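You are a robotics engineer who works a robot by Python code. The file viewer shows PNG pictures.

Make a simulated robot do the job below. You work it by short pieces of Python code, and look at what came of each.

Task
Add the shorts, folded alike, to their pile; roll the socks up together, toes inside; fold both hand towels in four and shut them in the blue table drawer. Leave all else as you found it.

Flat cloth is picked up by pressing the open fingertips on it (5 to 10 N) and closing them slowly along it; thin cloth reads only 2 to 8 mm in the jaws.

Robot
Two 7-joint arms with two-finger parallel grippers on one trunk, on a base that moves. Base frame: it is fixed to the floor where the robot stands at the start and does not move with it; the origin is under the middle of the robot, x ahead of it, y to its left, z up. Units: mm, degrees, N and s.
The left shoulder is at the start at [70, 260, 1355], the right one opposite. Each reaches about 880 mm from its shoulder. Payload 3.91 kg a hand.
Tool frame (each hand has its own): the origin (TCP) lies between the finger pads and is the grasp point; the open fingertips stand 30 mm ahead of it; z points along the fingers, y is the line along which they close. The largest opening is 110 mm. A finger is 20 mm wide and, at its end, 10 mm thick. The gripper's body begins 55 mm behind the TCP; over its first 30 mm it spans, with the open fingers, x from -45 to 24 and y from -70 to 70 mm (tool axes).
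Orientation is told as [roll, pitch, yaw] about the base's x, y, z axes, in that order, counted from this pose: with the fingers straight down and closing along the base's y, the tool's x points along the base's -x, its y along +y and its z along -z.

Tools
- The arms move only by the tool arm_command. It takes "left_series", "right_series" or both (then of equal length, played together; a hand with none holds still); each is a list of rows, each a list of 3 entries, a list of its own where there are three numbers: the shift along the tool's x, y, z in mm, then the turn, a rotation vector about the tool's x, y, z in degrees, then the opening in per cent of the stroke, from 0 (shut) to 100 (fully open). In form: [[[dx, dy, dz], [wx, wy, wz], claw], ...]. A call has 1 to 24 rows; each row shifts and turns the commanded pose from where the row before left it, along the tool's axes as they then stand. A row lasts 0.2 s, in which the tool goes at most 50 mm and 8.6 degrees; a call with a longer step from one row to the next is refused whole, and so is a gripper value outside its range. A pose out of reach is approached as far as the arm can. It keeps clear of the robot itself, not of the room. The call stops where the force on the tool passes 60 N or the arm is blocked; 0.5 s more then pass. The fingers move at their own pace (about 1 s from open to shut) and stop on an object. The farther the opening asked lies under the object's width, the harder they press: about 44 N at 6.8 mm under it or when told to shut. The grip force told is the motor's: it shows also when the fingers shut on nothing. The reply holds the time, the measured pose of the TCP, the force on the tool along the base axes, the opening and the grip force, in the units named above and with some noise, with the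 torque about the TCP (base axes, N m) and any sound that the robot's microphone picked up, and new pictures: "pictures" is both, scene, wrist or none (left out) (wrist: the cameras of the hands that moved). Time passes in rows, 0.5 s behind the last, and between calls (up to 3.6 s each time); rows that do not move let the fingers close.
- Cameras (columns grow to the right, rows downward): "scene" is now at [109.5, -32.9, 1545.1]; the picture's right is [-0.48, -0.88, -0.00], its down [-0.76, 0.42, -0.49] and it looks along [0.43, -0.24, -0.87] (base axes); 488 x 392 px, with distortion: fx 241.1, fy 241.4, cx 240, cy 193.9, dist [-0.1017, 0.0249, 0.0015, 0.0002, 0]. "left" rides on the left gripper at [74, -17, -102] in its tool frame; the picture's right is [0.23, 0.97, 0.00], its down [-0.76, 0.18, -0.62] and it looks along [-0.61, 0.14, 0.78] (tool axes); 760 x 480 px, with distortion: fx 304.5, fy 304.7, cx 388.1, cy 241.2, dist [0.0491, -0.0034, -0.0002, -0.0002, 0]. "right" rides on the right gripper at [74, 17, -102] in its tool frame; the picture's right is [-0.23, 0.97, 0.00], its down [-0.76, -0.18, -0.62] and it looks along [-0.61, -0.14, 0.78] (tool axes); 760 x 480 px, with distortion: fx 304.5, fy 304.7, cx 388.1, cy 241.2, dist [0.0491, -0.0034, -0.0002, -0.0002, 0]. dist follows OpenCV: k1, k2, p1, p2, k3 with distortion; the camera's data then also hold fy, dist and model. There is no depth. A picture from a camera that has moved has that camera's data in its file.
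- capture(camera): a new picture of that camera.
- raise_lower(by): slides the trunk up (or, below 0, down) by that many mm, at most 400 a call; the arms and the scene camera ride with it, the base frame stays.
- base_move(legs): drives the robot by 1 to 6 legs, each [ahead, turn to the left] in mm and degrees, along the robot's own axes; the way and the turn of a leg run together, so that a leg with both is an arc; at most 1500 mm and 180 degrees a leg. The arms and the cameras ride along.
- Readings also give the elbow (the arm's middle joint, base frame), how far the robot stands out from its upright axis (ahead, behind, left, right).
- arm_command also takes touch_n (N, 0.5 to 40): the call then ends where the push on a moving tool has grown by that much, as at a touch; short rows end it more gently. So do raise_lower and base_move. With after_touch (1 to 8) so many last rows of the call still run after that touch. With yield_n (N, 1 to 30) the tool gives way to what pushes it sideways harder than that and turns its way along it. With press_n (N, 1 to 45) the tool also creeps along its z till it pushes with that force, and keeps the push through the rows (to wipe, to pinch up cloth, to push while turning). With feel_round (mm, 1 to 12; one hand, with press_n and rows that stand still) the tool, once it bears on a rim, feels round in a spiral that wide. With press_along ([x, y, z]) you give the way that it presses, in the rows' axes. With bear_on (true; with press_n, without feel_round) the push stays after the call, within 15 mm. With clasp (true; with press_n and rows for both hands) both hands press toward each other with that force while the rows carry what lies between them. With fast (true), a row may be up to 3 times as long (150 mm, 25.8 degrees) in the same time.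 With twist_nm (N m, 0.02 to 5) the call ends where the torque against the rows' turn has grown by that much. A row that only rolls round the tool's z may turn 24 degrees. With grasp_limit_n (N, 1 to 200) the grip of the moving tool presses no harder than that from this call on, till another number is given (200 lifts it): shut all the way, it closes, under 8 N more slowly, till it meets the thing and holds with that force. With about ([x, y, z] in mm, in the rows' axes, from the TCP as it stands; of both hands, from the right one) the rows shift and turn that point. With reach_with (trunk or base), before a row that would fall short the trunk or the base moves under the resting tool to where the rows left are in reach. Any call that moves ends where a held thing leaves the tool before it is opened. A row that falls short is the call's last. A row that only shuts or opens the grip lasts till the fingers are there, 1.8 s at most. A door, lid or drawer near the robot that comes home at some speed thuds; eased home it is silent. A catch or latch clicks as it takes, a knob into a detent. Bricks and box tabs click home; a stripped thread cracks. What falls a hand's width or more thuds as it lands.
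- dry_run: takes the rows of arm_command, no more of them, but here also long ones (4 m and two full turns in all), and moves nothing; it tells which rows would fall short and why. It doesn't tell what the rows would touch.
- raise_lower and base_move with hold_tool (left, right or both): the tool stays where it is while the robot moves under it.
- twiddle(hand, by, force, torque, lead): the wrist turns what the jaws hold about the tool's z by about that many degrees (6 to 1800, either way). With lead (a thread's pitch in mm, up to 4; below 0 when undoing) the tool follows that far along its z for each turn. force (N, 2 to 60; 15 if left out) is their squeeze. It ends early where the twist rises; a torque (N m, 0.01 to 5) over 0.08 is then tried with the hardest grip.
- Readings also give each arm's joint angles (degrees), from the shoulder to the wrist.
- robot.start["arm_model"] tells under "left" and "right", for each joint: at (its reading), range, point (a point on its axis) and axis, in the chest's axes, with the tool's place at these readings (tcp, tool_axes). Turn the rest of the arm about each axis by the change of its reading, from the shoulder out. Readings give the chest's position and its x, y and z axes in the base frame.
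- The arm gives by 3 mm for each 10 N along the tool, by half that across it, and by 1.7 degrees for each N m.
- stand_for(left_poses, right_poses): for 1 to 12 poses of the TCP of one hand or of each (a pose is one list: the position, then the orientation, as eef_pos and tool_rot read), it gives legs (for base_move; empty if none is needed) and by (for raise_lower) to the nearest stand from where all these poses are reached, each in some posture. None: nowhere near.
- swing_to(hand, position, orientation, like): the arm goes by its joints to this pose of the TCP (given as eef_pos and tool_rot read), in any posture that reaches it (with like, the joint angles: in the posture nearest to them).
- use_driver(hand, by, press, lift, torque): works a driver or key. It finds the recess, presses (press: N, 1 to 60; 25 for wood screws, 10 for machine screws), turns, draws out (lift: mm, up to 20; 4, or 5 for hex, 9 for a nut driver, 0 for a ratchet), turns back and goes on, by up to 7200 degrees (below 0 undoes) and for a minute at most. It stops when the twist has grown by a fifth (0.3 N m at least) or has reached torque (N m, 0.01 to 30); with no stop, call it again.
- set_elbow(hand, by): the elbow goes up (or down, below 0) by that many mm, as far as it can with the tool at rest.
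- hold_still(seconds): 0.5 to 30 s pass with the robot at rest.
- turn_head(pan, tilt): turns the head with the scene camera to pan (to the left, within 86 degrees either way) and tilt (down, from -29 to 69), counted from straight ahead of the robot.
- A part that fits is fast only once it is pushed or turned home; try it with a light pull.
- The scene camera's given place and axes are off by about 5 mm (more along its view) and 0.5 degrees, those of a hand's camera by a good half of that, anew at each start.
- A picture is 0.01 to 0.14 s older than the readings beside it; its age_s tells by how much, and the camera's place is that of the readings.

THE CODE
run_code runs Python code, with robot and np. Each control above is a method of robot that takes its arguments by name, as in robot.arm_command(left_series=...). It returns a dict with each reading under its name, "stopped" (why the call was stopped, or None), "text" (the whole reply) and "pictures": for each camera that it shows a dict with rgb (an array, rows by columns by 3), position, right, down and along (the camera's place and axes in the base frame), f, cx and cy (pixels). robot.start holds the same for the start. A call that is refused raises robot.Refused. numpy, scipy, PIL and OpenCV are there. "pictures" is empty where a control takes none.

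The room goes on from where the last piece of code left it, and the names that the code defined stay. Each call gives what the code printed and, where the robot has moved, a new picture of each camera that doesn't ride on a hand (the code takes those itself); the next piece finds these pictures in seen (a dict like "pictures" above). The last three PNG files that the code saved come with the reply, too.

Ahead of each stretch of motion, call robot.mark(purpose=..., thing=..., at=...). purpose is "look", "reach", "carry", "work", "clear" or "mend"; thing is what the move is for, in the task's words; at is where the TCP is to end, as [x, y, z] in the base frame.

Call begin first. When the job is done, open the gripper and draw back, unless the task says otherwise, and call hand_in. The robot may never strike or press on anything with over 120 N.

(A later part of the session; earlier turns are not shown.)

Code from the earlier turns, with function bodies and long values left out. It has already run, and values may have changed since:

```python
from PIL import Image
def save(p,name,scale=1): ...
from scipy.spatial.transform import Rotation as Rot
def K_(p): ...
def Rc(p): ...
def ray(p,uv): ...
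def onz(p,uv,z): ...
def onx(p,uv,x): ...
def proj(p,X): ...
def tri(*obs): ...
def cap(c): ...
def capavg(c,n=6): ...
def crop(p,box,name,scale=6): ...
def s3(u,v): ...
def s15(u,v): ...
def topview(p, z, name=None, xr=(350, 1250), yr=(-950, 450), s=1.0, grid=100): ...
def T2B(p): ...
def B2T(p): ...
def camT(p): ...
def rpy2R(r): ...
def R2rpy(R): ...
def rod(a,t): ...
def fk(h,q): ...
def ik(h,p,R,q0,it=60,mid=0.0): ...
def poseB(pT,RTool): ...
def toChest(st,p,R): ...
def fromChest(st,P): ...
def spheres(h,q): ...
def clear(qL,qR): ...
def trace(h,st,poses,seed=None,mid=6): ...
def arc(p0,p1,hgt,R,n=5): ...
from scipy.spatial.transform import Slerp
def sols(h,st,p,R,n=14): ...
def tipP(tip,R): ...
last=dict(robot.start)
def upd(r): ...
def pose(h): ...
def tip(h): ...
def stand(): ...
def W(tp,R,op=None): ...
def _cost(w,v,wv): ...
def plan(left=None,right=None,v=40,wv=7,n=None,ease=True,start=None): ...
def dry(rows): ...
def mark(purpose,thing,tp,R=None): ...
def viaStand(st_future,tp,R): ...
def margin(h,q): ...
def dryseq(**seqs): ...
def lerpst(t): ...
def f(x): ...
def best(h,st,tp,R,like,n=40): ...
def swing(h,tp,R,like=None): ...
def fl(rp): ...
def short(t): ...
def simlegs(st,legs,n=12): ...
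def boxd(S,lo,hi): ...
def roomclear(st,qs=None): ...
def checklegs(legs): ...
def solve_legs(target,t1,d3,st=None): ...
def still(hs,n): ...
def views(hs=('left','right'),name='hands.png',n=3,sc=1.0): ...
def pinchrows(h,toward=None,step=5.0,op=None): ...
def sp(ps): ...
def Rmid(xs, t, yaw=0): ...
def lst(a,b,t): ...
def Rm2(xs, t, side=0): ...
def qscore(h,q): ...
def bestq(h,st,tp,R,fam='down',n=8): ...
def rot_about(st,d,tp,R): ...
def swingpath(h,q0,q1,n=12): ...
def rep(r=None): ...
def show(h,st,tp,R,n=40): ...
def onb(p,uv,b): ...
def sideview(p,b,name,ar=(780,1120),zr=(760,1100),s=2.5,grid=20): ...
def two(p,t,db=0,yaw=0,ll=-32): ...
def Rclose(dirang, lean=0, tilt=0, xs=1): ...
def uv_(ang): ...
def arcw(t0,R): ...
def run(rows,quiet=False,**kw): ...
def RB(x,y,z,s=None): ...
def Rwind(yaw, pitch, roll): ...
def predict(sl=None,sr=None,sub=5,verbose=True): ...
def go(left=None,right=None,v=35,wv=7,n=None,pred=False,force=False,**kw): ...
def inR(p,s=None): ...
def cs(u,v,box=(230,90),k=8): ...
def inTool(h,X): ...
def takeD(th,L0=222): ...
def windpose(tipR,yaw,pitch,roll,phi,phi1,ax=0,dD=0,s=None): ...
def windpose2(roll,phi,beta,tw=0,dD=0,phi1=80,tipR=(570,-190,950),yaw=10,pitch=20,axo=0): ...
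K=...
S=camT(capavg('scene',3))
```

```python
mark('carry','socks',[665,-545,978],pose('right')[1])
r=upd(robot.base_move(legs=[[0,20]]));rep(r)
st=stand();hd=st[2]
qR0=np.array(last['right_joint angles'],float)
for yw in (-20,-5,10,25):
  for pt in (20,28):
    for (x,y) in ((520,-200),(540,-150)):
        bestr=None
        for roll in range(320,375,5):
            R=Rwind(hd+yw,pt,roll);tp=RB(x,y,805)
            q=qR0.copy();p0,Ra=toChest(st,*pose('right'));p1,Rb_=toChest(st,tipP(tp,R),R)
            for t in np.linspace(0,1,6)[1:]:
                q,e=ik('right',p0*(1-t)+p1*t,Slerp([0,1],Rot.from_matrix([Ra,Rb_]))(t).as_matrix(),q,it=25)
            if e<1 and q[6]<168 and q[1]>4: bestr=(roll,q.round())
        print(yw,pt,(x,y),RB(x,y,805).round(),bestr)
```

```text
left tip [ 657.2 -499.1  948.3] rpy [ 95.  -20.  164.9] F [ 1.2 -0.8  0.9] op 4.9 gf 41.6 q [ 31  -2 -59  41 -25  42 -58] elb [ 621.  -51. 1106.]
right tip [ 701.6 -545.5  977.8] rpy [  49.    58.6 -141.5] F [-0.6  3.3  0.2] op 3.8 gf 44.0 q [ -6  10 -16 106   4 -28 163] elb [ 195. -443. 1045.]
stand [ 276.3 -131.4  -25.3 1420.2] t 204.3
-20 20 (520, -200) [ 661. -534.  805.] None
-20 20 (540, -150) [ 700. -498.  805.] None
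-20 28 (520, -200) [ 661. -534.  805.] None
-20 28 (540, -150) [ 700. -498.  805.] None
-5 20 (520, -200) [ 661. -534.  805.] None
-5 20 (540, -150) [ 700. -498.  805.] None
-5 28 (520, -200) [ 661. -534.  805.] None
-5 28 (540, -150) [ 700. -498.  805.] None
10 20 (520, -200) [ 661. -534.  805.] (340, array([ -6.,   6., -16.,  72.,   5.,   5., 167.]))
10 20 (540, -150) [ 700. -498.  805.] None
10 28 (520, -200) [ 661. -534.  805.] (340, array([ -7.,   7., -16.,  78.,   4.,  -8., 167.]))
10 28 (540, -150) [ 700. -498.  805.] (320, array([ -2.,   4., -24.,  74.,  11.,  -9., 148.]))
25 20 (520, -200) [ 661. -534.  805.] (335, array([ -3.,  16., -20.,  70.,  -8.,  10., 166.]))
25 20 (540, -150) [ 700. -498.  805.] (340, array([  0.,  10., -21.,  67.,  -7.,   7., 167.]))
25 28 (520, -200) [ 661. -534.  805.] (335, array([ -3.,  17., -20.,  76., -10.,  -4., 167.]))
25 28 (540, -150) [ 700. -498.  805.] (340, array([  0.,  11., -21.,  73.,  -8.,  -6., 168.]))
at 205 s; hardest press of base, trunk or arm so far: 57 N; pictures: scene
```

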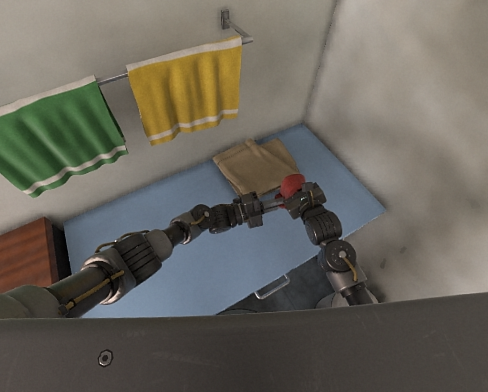

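```python
p,R=pose('left');t1=tip('left')
mark('clear','socks',t1-110*R[:,2],R)
r=run({'left':[[[0,0,0],[0,0,0],26.]]})
R1=Rot.from_rotvec(np.radians(-20)*R[:,0]*np.sign(np.cross(R[:,0],R[:,2])[2])).as_matrix()@R;print(R[:,2],R1[:,2])
r=go(left=[W(t1-45*R[:,2]+[0,0,-3],R,30),W(t1-115*R[:,2]+[0,0,-10],R1,40)],v=18,pred=True)
Lb,Rb=views(n=2);S=camT(capavg('scene',3));crop(S,(210,150,340,250),'b.png',8)
```

```text
left_mean force : [1.04, -0.58, 0.51]
   right_mean force : [-1.22, 3.51, 0.08]
left tip [ 657.5 -499.   947.9] rpy [ 95.  -20.1 164.9] F [ 0.8 -0.8  0. ] op 29.0 gf 0.1 q [ 31  -2 -59  41 -25  42 -58] elb [ 621.  -51. 1106.]
right tip [ 702.2 -545.3  978.4] rpy [  49.    58.6 -141.6] F [-0.4  3.5  0.2] op 3.8 gf 43.8 q [ -6  10 -16 106   4 -28 163] elb [ 195. -443. 1045.]
stand [ 276.3 -131.4  -25.3 1420.2] t 205.3
[-0.23073342 -0.9695641   0.08189961] [-0.33709295 -0.90951474 -0.24321035]
1 e 0 {'arms': 19, 'table': 80} ([28, 4, -58, 49, -27, 41, -59], [627, -6, 1094])
2 e 0 {'arms': 47, 'table': 84} ([31, 18, -59, 68, -37, 21, -52], [671, 68, 1111])
left tip [ 684.  -387.   928.9] rpy [ 75.2 -19.8 165. ] F [ 0.3 -0.9  0.2] op 38.8 gf 0.1 q [ 31  18 -59  68 -36  21 -51] elb [ 671.   69. 1113.]
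right tip [ 702.1 -545.   978.3] rpy [  48.9   58.6 -141.6] F [-0.2  3.8  0.3] op 3.8 gf 43.7 q [ -6  10 -16 106   4 -28 163] elb [ 195. -443. 1045.]
stand [ 276.3 -131.4  -25.3 1420.2] t 207.7
at 208 s; hardest press of base, trunk or arm so far: 57 N; pictures: scene, hands.png, b.png
```

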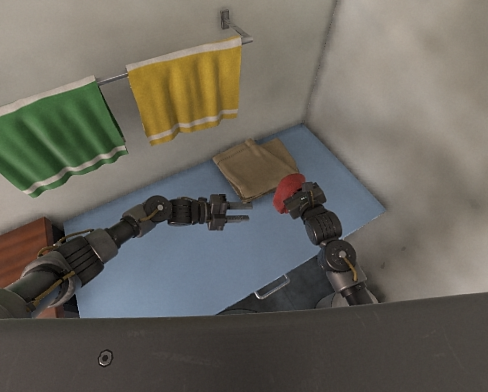

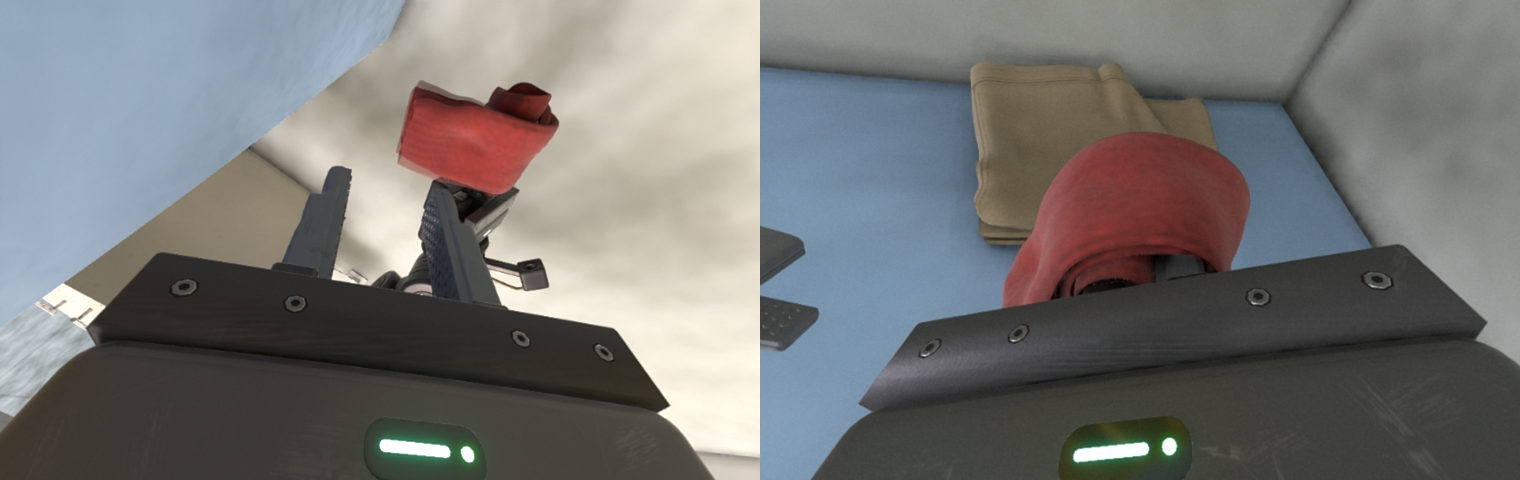

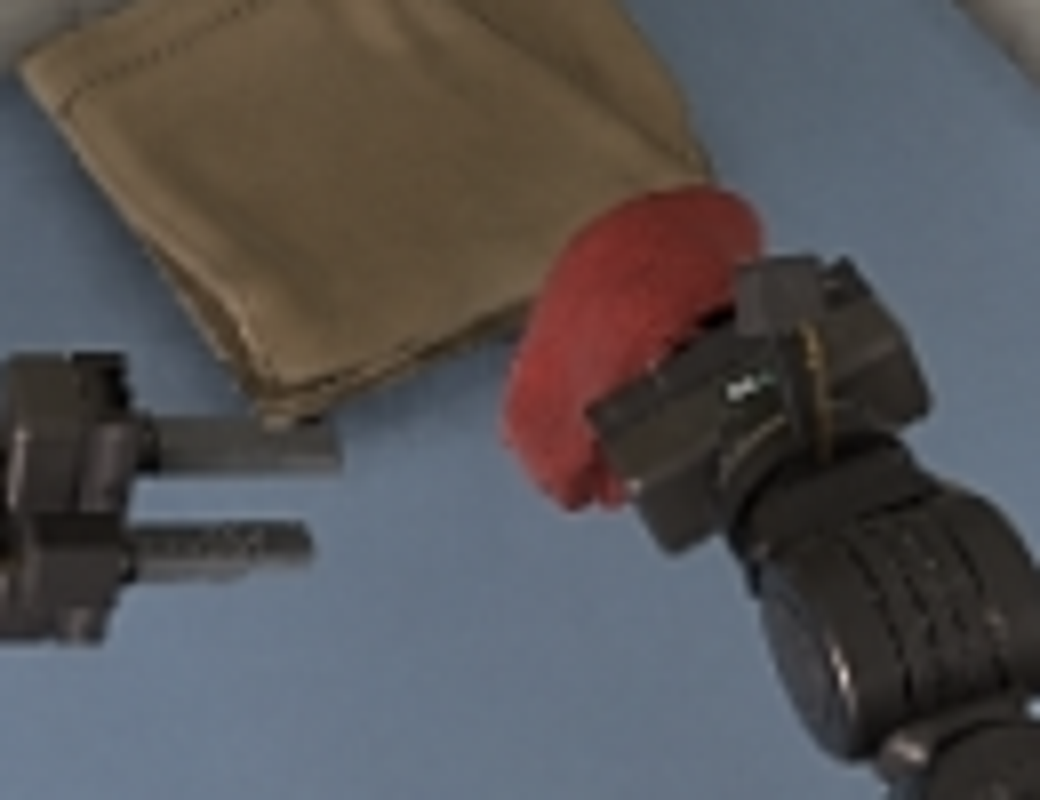

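```python
Lb,Rb=views(n=2);crop(Lb,(360,50,600,300),'a.png',4)
Ra=Rwind(hd+10,20,0);Cc=tip('right')-42*Ra[:,2]
for nm,a,b in(('far',(503,420),(420,83)),('near',(575,510),(398,160))):
    X,e=tri((S,cs(*a,box=(210,150),k=8)),(Lb,b));print(nm,X,(Ra.T@(X-Cc)).round(),e)
X,e=tri((S,cs(735,195,box=(210,150),k=8)),(Lb,(558,122)));print('heel',X,(Ra.T@(X-Cc)).round(),e)
o,d=ray(Lb,(522,84));print('core end',[(Ra.T@(o+d*s-Cc)).round() for s in(240,260,280,300)])
print(Cc)
```

```text
far [ 689.6 -477.2  908.1] [-76. -62.  38.] [1.0, 1.0]
near [ 633.1 -473.6  925.3] [-79. -51. -20.] [1.3, 1.3]
heel [ 688.9 -567.6 1017. ] [34. 25. 22.] [5.1, 5.1]
core end [array([-14., -44.,  52.]), array([-11., -24.,  50.]), array([-8., -4., 48.]), array([-5., 15., 46.])]
[ 664.03224081 -534.62436534  992.68988098]
at 208 s; hardest press of base, trunk or arm so far: 57 N; pictures: hands.png, a.png
```

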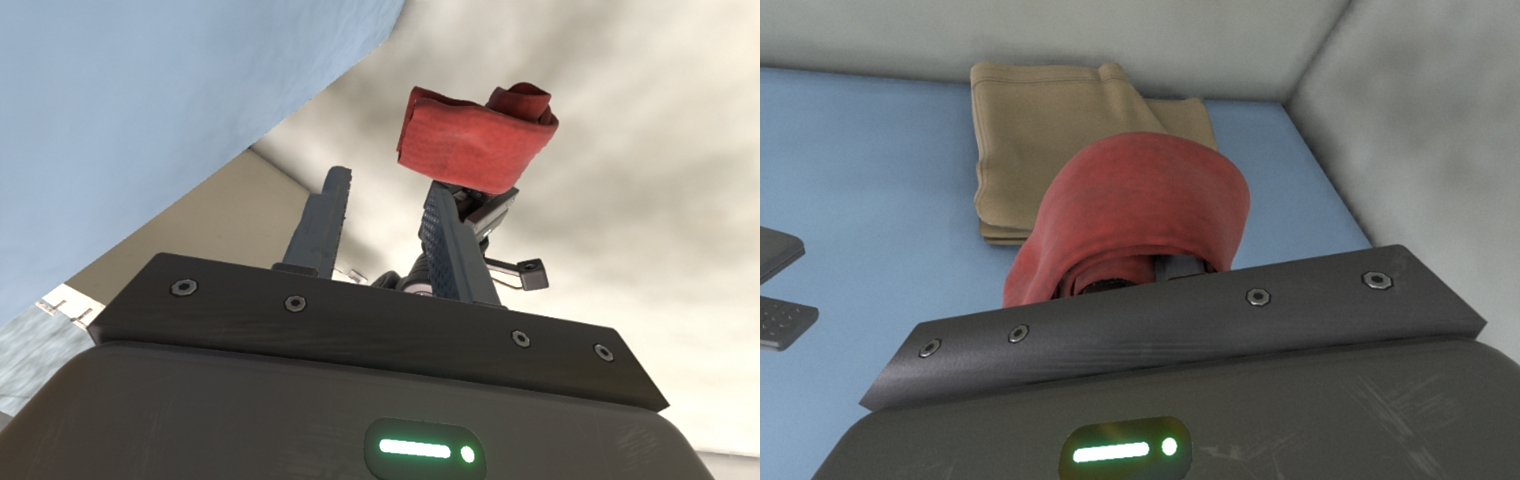

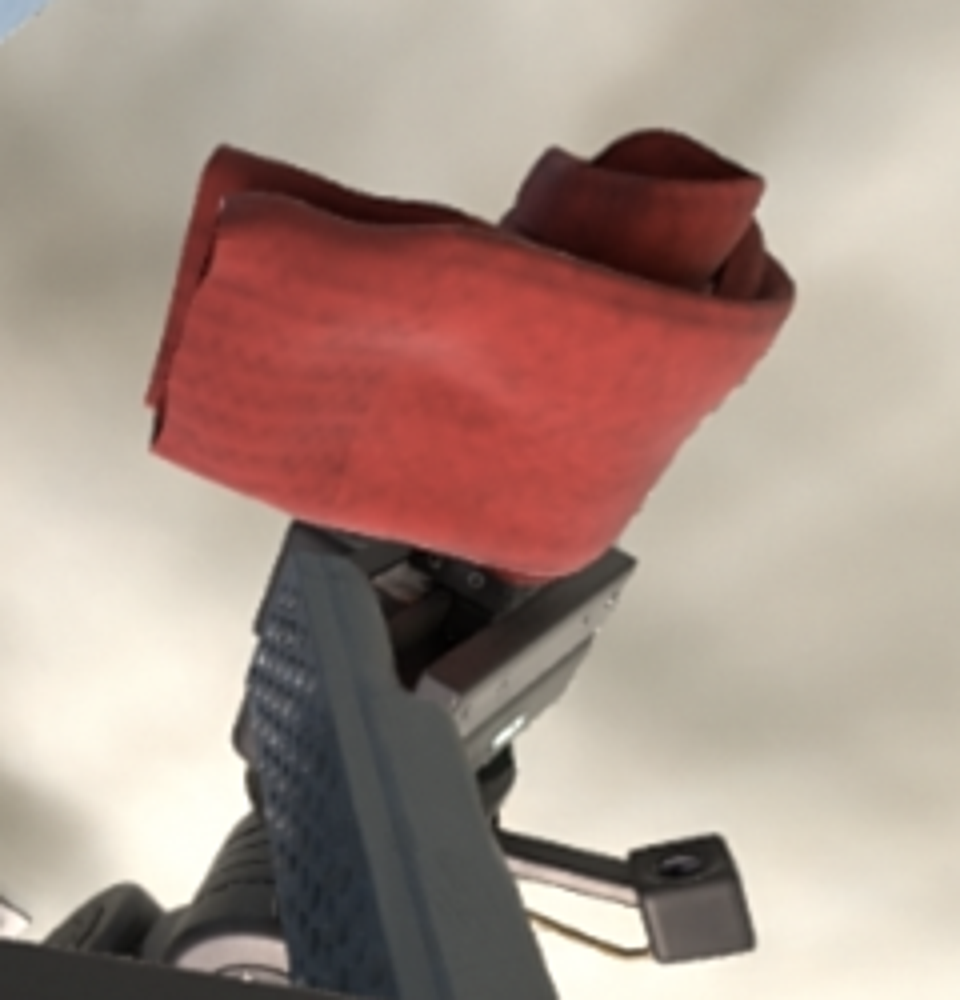

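```python
st=stand();hd=st[2]
def w2(x,y,z,pt,roll=335,yw=16,op=0): return W(RB(x,y,z),Rwind(hd+yw,pt,roll),op)
WS=[w2(566,-255,905,21,332,12),w2(572,-280,838,22,330,13),w2(553,-222,835,22,333),w2(541,-186,824,26,336),w2(537,-174,816,28,337)]
predict(None,[(st,w[0],w[1]) for w in WS])
print([w[0].round() for w in WS]);print(short(dry(plan(right=WS,v=14))))
```

```text
1 e 0 {} ([-5, 17, -13, 91, -2, -13, 168], [184, -489, 1055])
2 e 0 {'table': 35} ([-1, 17, -14, 74, -4, -1, 166], [207, -503, 1057])
3 e 0 {'table': 33} ([-3, 14, -17, 77, -3, -2, 165], [205, -474, 1049])
4 e 0 {'table': 31} ([-4, 10, -18, 78, -1, -8, 165], [210, -449, 1045])
5 e 0 {'table': 28} ([-4, 9, -18, 78, -1, -10, 165], [214, -441, 1044])
[array([ 679., -604.,  905.]), array([ 674., -629.,  838.]), array([ 681., -568.,  835.]), array([ 686., -531.,  824.]), array([ 687., -518.,  816.])]
every row is in reach
at 208 s; hardest press of base, trunk or arm so far: 57 N; pictures: scene
```

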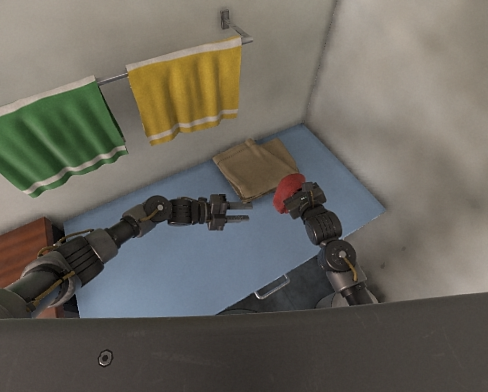

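```python
mark('carry','socks',WS[-1][0],WS[-1][1])
r=go(right=WS[:2],v=20)
r=go(right=WS[2:],v=9)
Lb,Rb=views(n=2);crop(Lb,(200,30,480,280),'a.png',4);S=camT(capavg('scene',3));crop(S,(210,160,340,260),'b.png',8)
```

```text
left tip [ 683.9 -387.1  928.8] rpy [ 75.2 -19.8 164.9] F [ 0.2 -0.4  0.4] op 38.8 gf 0.0 q [ 31  18 -59  68 -36  21 -51] elb [ 671.   69. 1112.]
right tip [ 673.4 -629.   837.4] rpy [  51.3   53.4 -135.3] F [-0.3  3.9  0.2] op 3.8 gf 44.5 q [ -1  10   0  73 -16  -2 155] elb [ 220. -462. 1046.]
stand [ 276.3 -131.4  -25.3 1420. ] t 210.7
left tip [ 684.1 -387.1  928.8] rpy [ 75.2 -19.8 164.9] F [ 0.1 -0.6  0.3] op 38.8 gf 0.0 q [ 31  18 -59  68 -36  22 -51] elb [ 671.   69. 1112.]
right tip [ 687.4 -518.3  816.4] rpy [  36.9   54.1 -146.7] F [-0.7  3.3  0.1] op 3.8 gf 44.3 q [ -5   0  -4  78 -11 -11 153] elb [ 224. -396. 1041.]
stand [ 276.3 -131.4  -25.3 1420.1] t 214.0
at 216 s; hardest press of base, trunk or arm so far: 57 N; pictures: scene, hands.png, a.png, b.png
```

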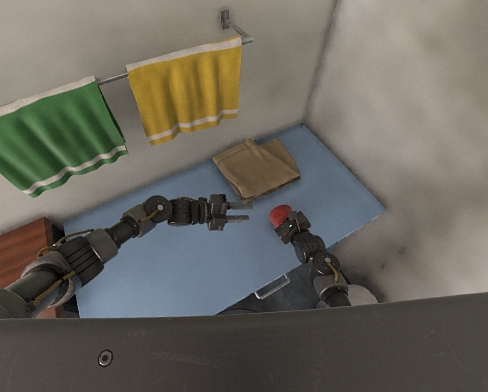

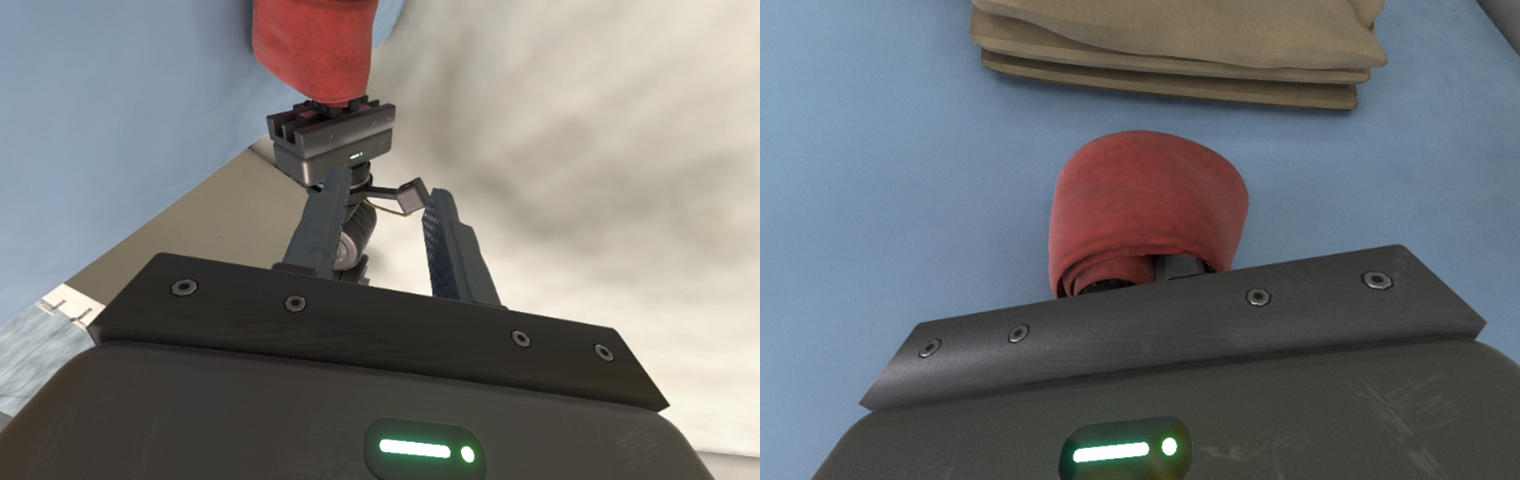

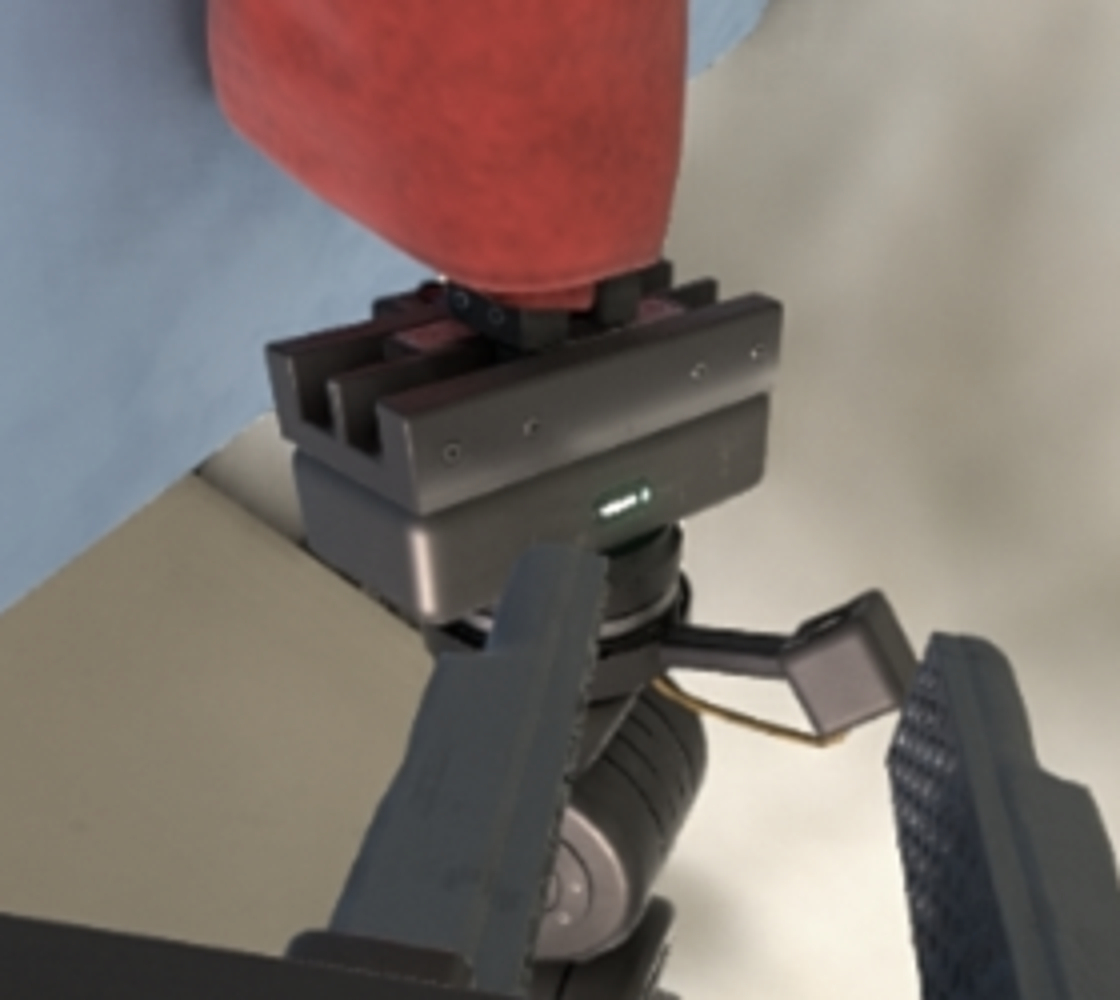

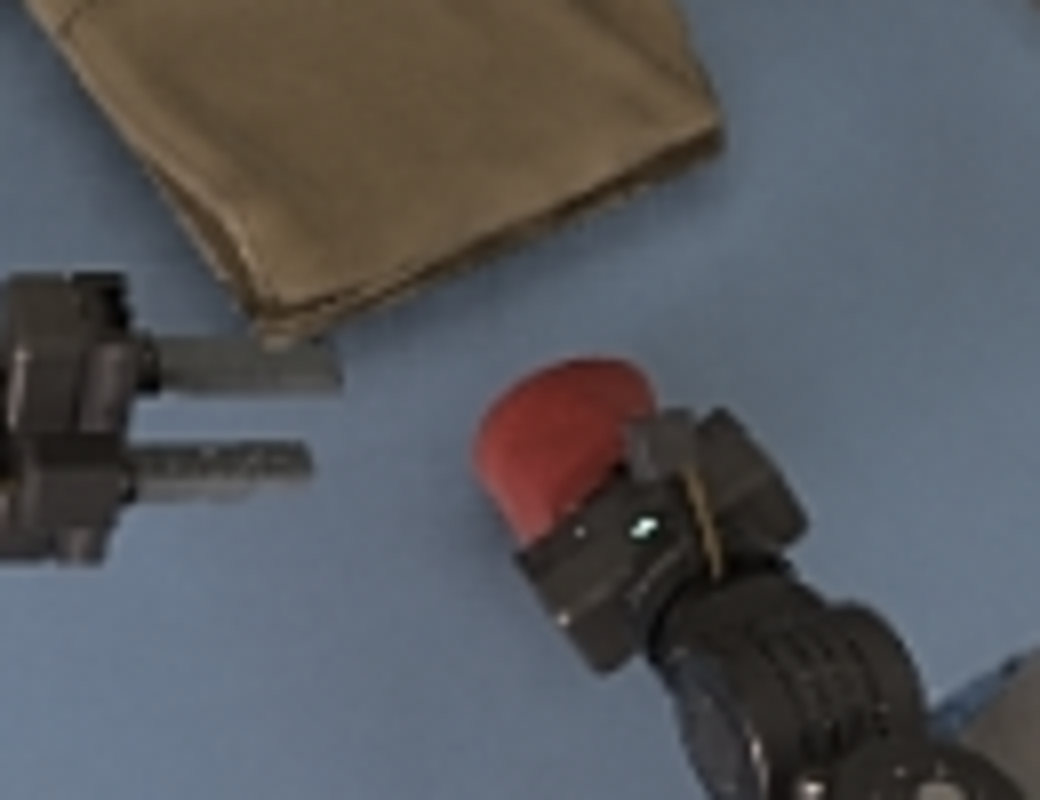

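```python
mark('carry','socks',RB(537,-174,806),pose('right')[1])
r=go(right=w2(537,-174,806,23,337,19),v=5,wv=3,touch_n=4)
p,R=pose('right');t2=tip('right')
mark('clear','socks',t2-110*R[:,2],R)
r=run({'right':[[[0,0,0],[0,0,0],16/1.1],[[0,0,0],[0,0,0],9/1.1]]})
r=go(right=W(t2-45*R[:,2]+[0,0,-3],R,9),v=7)
Lb,Rb=views(n=2);S=camT(capavg('scene',3));crop(S,(210,160,340,260),'b.png',8)
```

```text
left tip [ 683.9 -387.3  928.8] rpy [ 75.2 -19.8 164.9] F [ 0.1 -0.6  0.4] op 38.8 gf 0.0 q [ 31  18 -59  68 -36  22 -51] elb [ 671.   69. 1112.]
right tip [ 686.8 -518.7  806.5] rpy [  41.8   58.2 -139.7] F [-0.8  4.2 -0.2] op 3.8 gf 44.3 q [ -3   2  -4  71 -15  -1 154] elb [ 228. -412. 1041.]
stand [ 276.3 -131.4  -25.3 1420.1] t 217.7
   left_mean force : [0.13, -0.53, 0.4]
   right_mean force : [-1.25, 3.68, 0.08]
left tip [ 683.8 -387.2  928.9] rpy [ 75.2 -19.8 164.9] F [ 0.1 -0.4  0.4] op 38.8 gf 0.1 q [ 31  18 -59  68 -36  22 -51] elb [ 671.   69. 1112.]
right tip [ 686.9 -518.6  805.8] rpy [  41.9   58.1 -139.3] F [-0.7  3.8  0. ] op 8.4 gf 0.0 q [ -3   3  -4  71 -15  -1 154] elb [ 228. -413. 1041.]
stand [ 276.3 -131.4  -25.3 1420.1] t 219.0
left tip [ 683.9 -387.3  928.9] rpy [ 75.2 -19.8 164.9] F [ 0.1 -0.5  0.5] op 38.8 gf 0.0 q [ 31  18 -59  68 -36  22 -51] elb [ 671.   69. 1112.]
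right tip [ 646.  -514.2  821.1] rpy [  41.9   58.  -139.8] F [-0.6  3.8  0. ] op 8.4 gf 0.1 q [-10   3  -2  80 -16  -3 155] elb [ 183. -399. 1043.]
stand [ 276.3 -131.4  -25.3 1420.1] t 221.0
at 223 s; hardest press of base, trunk or arm so far: 57 N; pictures: scene, hands.png, b.png
```

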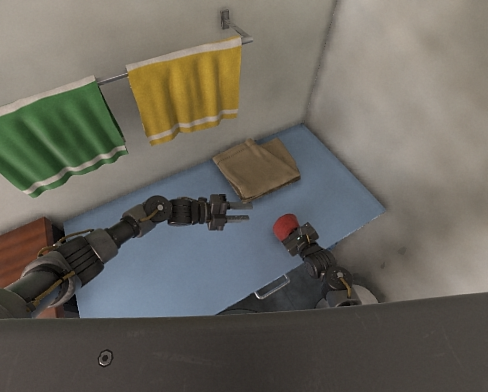

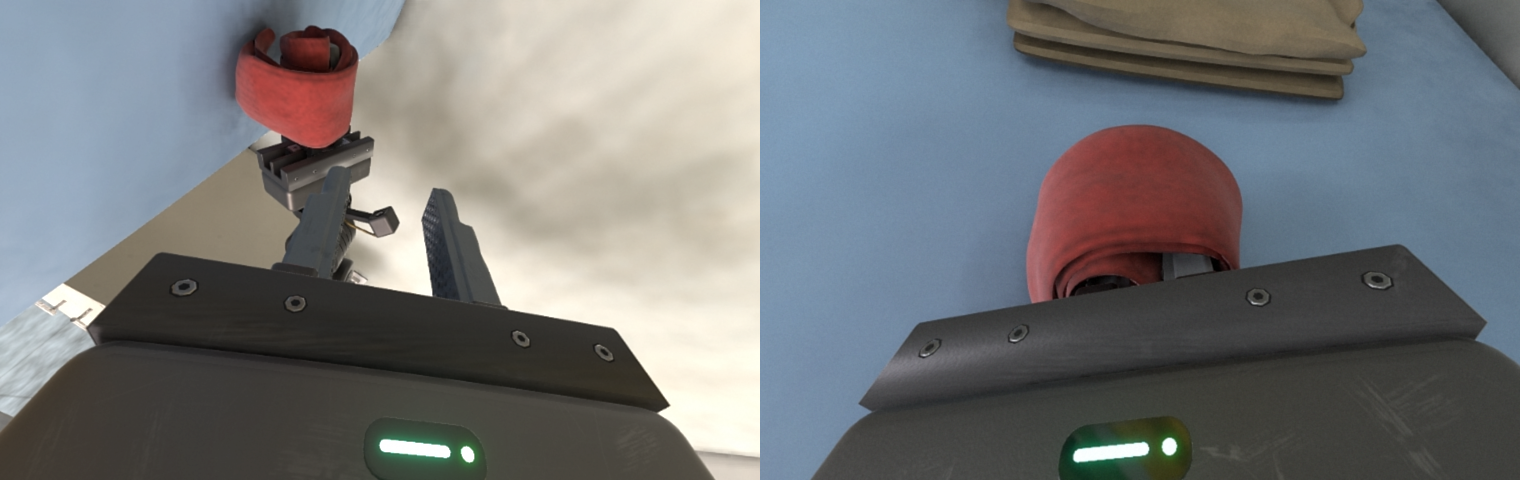

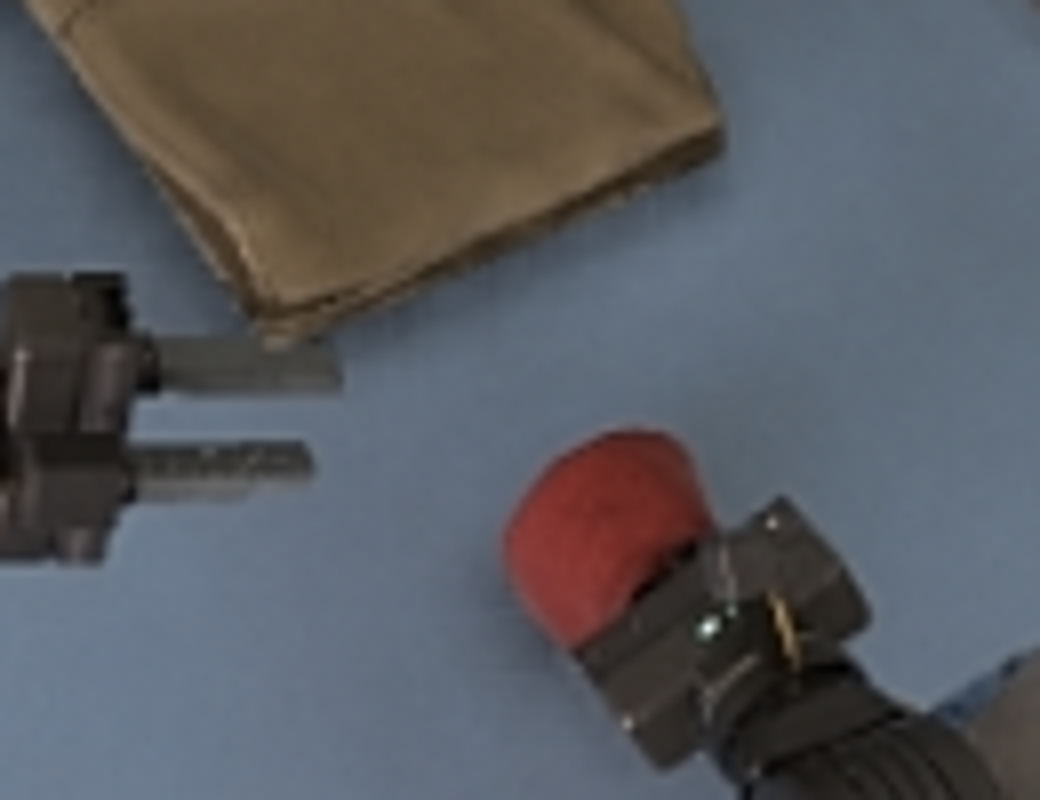

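```python
import inspect
Lb,Rb=views(['left','right'],'hands.png',3)
S=capavg('scene') 
save(S,'scene.png') if False else None
print(tip('left'),tip('right'),stand())
```

```text
[ 683.92366441 -387.30323874  928.88967997] [ 646.01877733 -514.20486104  821.06724919] (np.float64(276.2534433590551), np.float64(-131.41071125393606), -25.299999999999997, 1420.1)
at 225 s; hardest press of base, trunk or arm so far: 57 N; pictures: hands.png
```

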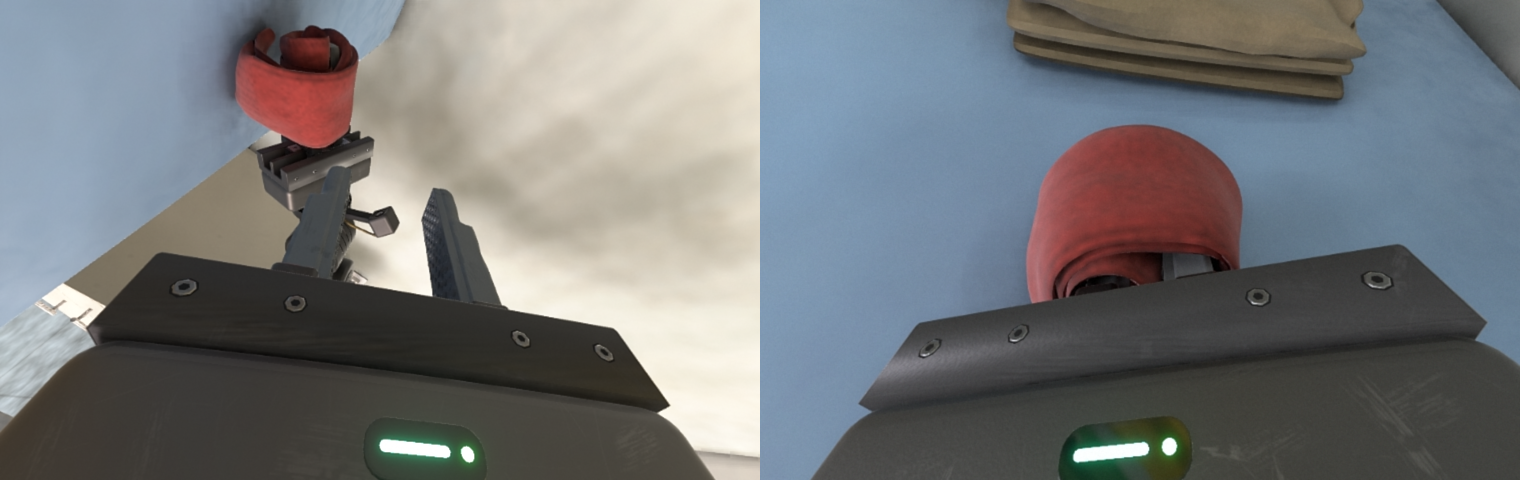

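```python
S=camT(capavg('scene',8));Lb=camT(capavg('left',8));Rb=camT(capavg('right',8))
p,R=pose('right');t=tip('right')
def overlay(P,box,name,sc,pts):
    im=Image.fromarray(P['rgb']).crop(box);im=im.resize((im.width*sc,im.height*sc),Image.BICUBIC)
    from PIL import ImageDraw
    d=ImageDraw.Draw(im)
    for X,c in pts:
        u=proj(P,X)[0];x,y=(u[0]-box[0]+.5)*sc,(u[1]-box[1]+.5)*sc
        d.ellipse((x-3,y-3,x+3,y+3),fill=c)
    im.save(name)
pts=[(t-k*R[:,2],'yellow') for k in (0,20,40,60,85)]
print(R.round(2))
overlay(Lb,(200,0,420,240),'l.png',4,pts)
u=proj(S,t)[0];print(u)
overlay(S,(int(u[0]-90),int(u[1]-60),int(u[0]+70),int(u[1]+80)),'s.png',6,pts)
overlay(Rb,(230,100,530,330),'r.png',4,pts)
```

```text
[[ 0.4   0.05  0.91]
 [ 0.34 -0.93 -0.1 ]
 [ 0.85  0.35 -0.39]]
[284.64731223 218.64919498]
at 225 s; hardest press of base, trunk or arm so far: 57 N; pictures: l.png, s.png, r.png
```

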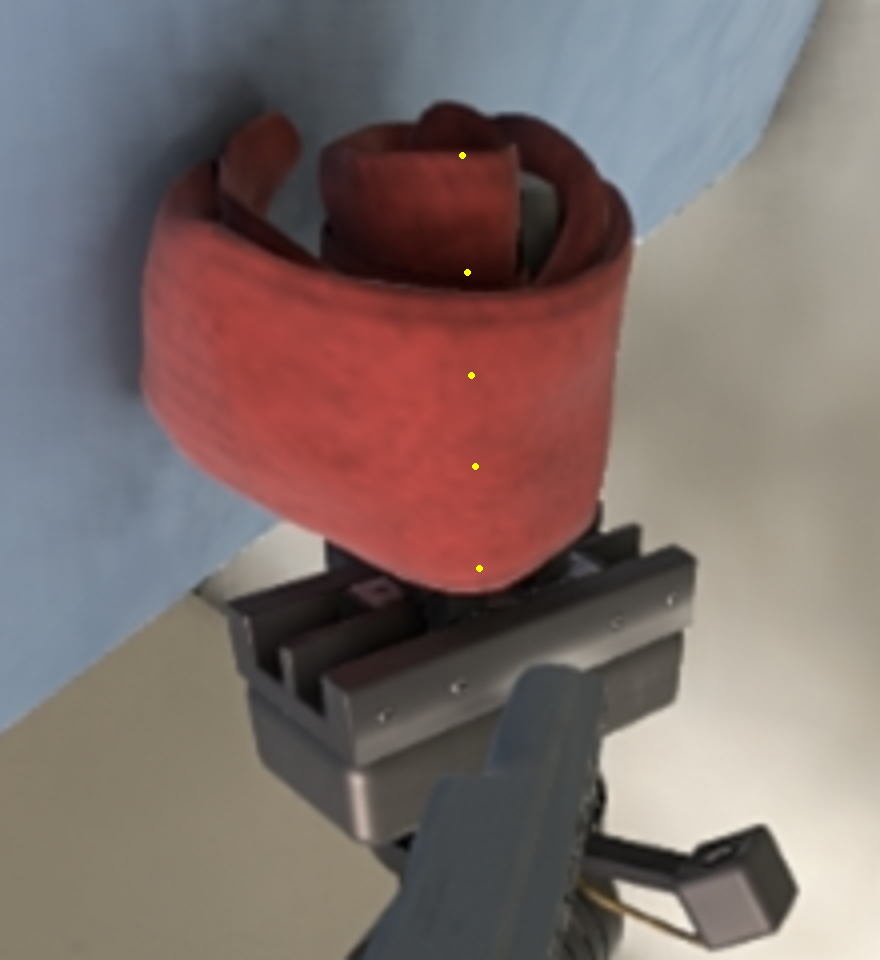

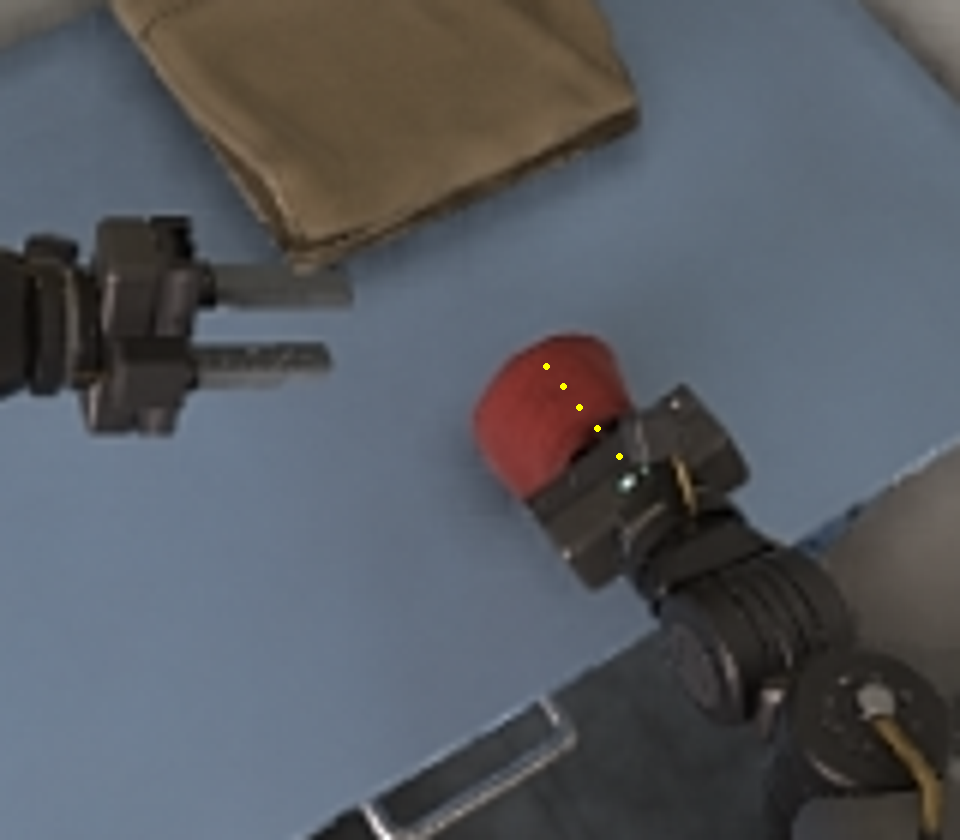

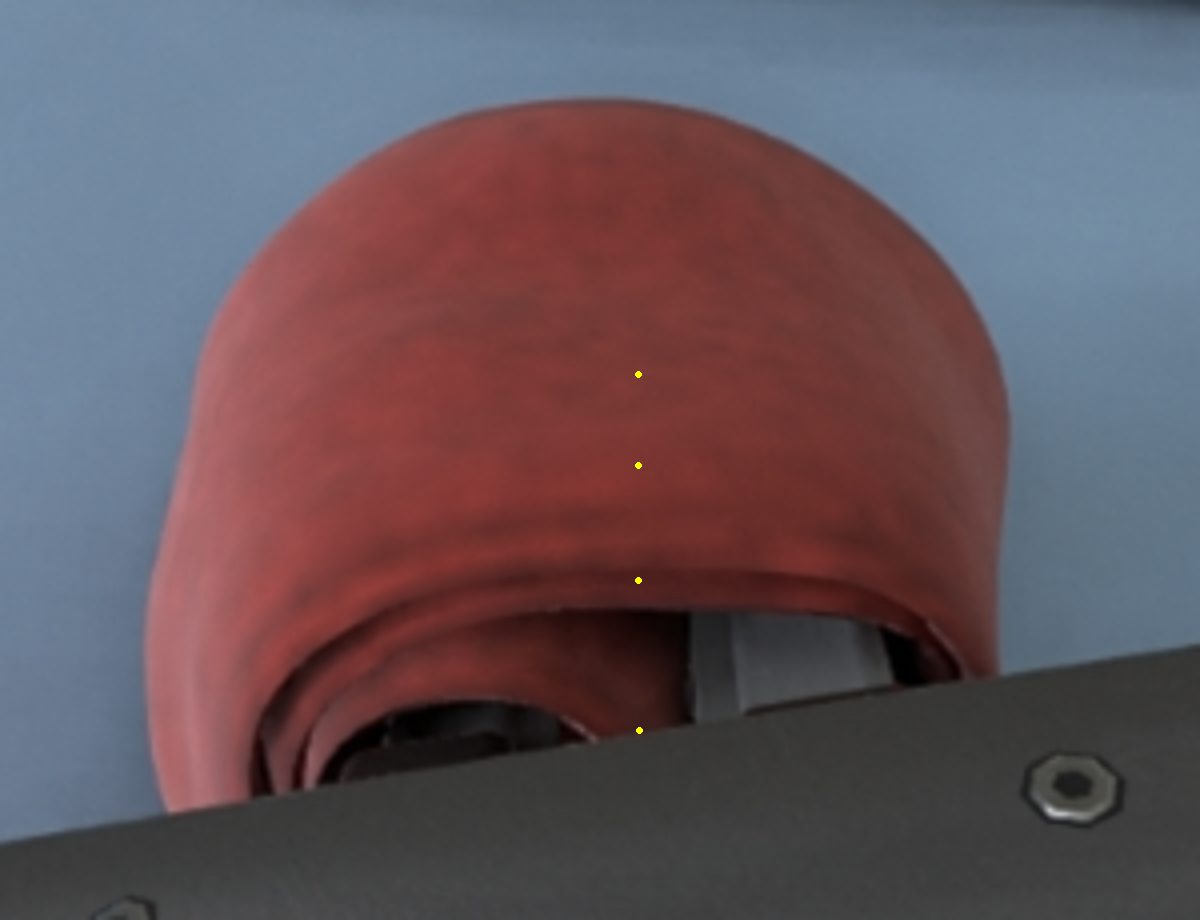

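```python
p,R=pose('right');t=tip('right')
def toolray(P,uv,h='right'):
    p,R=pose(h);t=tip(h);o,d=ray(P,uv);return R.T@(o-t),R.T@d
def atx(P,uv,x,h='right'):
    o,d=toolray(P,uv,h);return (o+d*(x-o[0])/d[0]).round(1)
def aty(P,uv,y,h='right'):
    o,d=toolray(P,uv,h);return (o+d*(y-o[1])/d[1]).round(1)
r4=lambda x,y:(230+x/4-.5,100+y/4-.5); l4=lambda x,y:(200+x/4-.5,y/4-.5); s6=lambda x,y:(194+x/6-.5,158+y/6-.5)
for nm,uv in dict(topedge_in=(640,608),topedge_out=(640,560),far=(610,98),inner=(470,697),fingL=(690,680),fingR=(890,680),fingM=(740,680),body=(640,738),leftedge=(255,760),leftin=(305,760),rightedge=(965,670)).items():
    print(nm,[atx(Rb,r4(*uv),x).tolist() for x in (0,10,20,30)])
print('left cam')
for nm,uv in dict(top1=(632,220),top2=(600,500),bot=(143,350),near=(470,590),near2=(300,520),near3=(560,550),far=(470,292),core=(450,150),toe=(450,102),corner=(515,148),bodyc=(232,605),bodyc2=(693,560),bodyc3=(335,690)).items():
    print(nm,[aty(Lb,l4(*uv),y).tolist() for y in (-60,-40,-20,0)])
print('scene')
for nm,uv in dict(near=(570,462),near2=(615,418),near3=(525,498),bodyL=(522,505),bodyR=(682,385)).items():
    print(nm,[atx(S,s6(*uv),x).tolist() for x in (0,10,20,30)])
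print('left finger')
crop(Lb,(260,150,520,320),'l.png',5)
print(robot.start['arm_model']['right'] if False else [ (j['range']) for j in robot.start['arm_model']['right']['joints']] if 'joints' in robot.start['arm_model']['right'] else robot.start['arm_model']['right'].keys())
```

```text
topedge_in [[0.0, 0.1, -44.2], [10.0, 2.4, -56.2], [20.0, 4.6, -68.2], [30.0, 6.9, -80.2]]
topedge_out [[0.0, 0.1, -36.8], [10.0, 2.4, -49.8], [20.0, 4.7, -62.9], [30.0, 6.9, -75.9]]
far [[0.0, -5.3, 107.7], [10.0, -2.3, 74.9], [20.0, 0.7, 42.1], [30.0, 3.7, 9.3]]
inner [[0.0, -15.8, -52.4], [10.0, -11.4, -63.3], [20.0, -6.9, -74.2], [30.0, -2.5, -85.1]]
fingL [[0.0, 4.5, -55.0], [10.0, 6.2, -65.5], [20.0, 7.9, -76.1], [30.0, 9.5, -86.6]]
fingR [[0.0, 21.2, -58.9], [10.0, 20.6, -68.9], [20.0, 20.0, -78.9], [30.0, 19.4, -88.9]]
fingM [[0.0, 8.9, -56.0], [10.0, 10.0, -66.4], [20.0, 11.0, -76.8], [30.0, 12.1, -87.2]]
body [[0.0, 0.0, -60.9], [10.0, 2.3, -70.6], [20.0, 4.6, -80.4], [30.0, 6.9, -90.1]]
leftedge [[0.0, -35.9, -55.8], [10.0, -28.7, -66.2], [20.0, -21.5, -76.6], [30.0, -14.3, -87.1]]
leftin [[0.0, -30.8, -56.9], [10.0, -24.3, -67.1], [20.0, -17.8, -77.4], [30.0, -11.3, -87.7]]
rightedge [[0.0, 27.3, -59.2], [10.0, 25.8, -69.2], [20.0, 24.4, -79.1], [30.0, 22.9, -89.1]]
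left cam
top1 [[106.3, -60.0, 24.5], [86.4, -40.0, 17.0], [66.4, -20.0, 9.6], [46.5, 0.0, 2.1]]
top2 [[102.7, -60.0, -10.6], [82.1, -40.0, -24.1], [61.6, -20.0, -37.5], [41.0, 0.0, -51.0]]
bot [[-22.3, -60.0, -33.0], [-64.2, -40.0, -50.3], [-106.0, -20.0, -67.6], [-147.8, 0.0, -84.8]]
near [[72.9, -60.0, -38.2], [47.3, -40.0, -56.3], [21.7, -20.0, -74.4], [-4.0, 0.0, -92.6]]
near2 [[23.9, -60.0, -46.9], [-10.0, -40.0, -66.5], [-44.0, -20.0, -86.2], [-78.0, 0.0, -105.8]]
near3 [[94.6, -60.0, -21.6], [72.7, -40.0, -36.9], [50.7, -20.0, -52.2], [28.8, 0.0, -67.6]]
far [[75.8, -60.0, 7.5], [50.7, -40.0, -2.8], [25.6, -20.0, -13.2], [0.5, 0.0, -23.5]]
core [[73.0, -60.0, 23.1], [47.4, -40.0, 15.4], [21.8, -20.0, 7.7], [-3.8, 0.0, -0.0]]
toe [[73.4, -60.0, 28.2], [47.9, -40.0, 21.4], [22.4, -20.0, 14.5], [-3.1, 0.0, 7.7]]
corner [[85.6, -60.0, 26.5], [62.2, -40.0, 19.3], [38.7, -20.0, 12.2], [15.3, 0.0, 5.1]]
bodyc [[-7.9, -60.0, -79.4], [-47.3, -40.0, -104.6], [-86.7, -20.0, -129.8], [-126.1, 0.0, -154.9]]
bodyc2 [[120.9, -60.0, -11.5], [103.5, -40.0, -25.1], [86.1, -20.0, -38.7], [68.6, 0.0, -52.3]]
bodyc3 [[27.8, -60.0, -81.5], [-5.5, -40.0, -107.1], [-38.9, -20.0, -132.6], [-72.2, 0.0, -158.1]]
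scene
near [[0.0, -24.2, -67.8], [10.0, -24.5, -75.4], [20.0, -24.7, -83.1], [30.0, -24.9, -90.8]]
near2 [[0.0, 11.8, -61.7], [10.0, 11.1, -69.4], [20.0, 10.3, -77.2], [30.0, 9.6, -85.0]]
near3 [[0.0, -57.3, -69.4], [10.0, -57.0, -77.0], [20.0, -56.7, -84.7], [30.0, -56.5, -92.3]]
bodyL [[0.0, -61.0, -72.1], [10.0, -60.7, -79.7], [20.0, -60.4, -87.3], [30.0, -60.0, -94.9]]
bodyR [[0.0, 53.3, -71.3], [10.0, 51.9, -78.9], [20.0, 50.6, -86.5], [30.0, 49.2, -94.2]]
left finger
dict_keys(['at', 'range', 'point', 'axis', 'slides', 'tcp', 'tool_axes'])
at 225 s; hardest press of base, trunk or arm so far: 57 N; pictures: l.png
```

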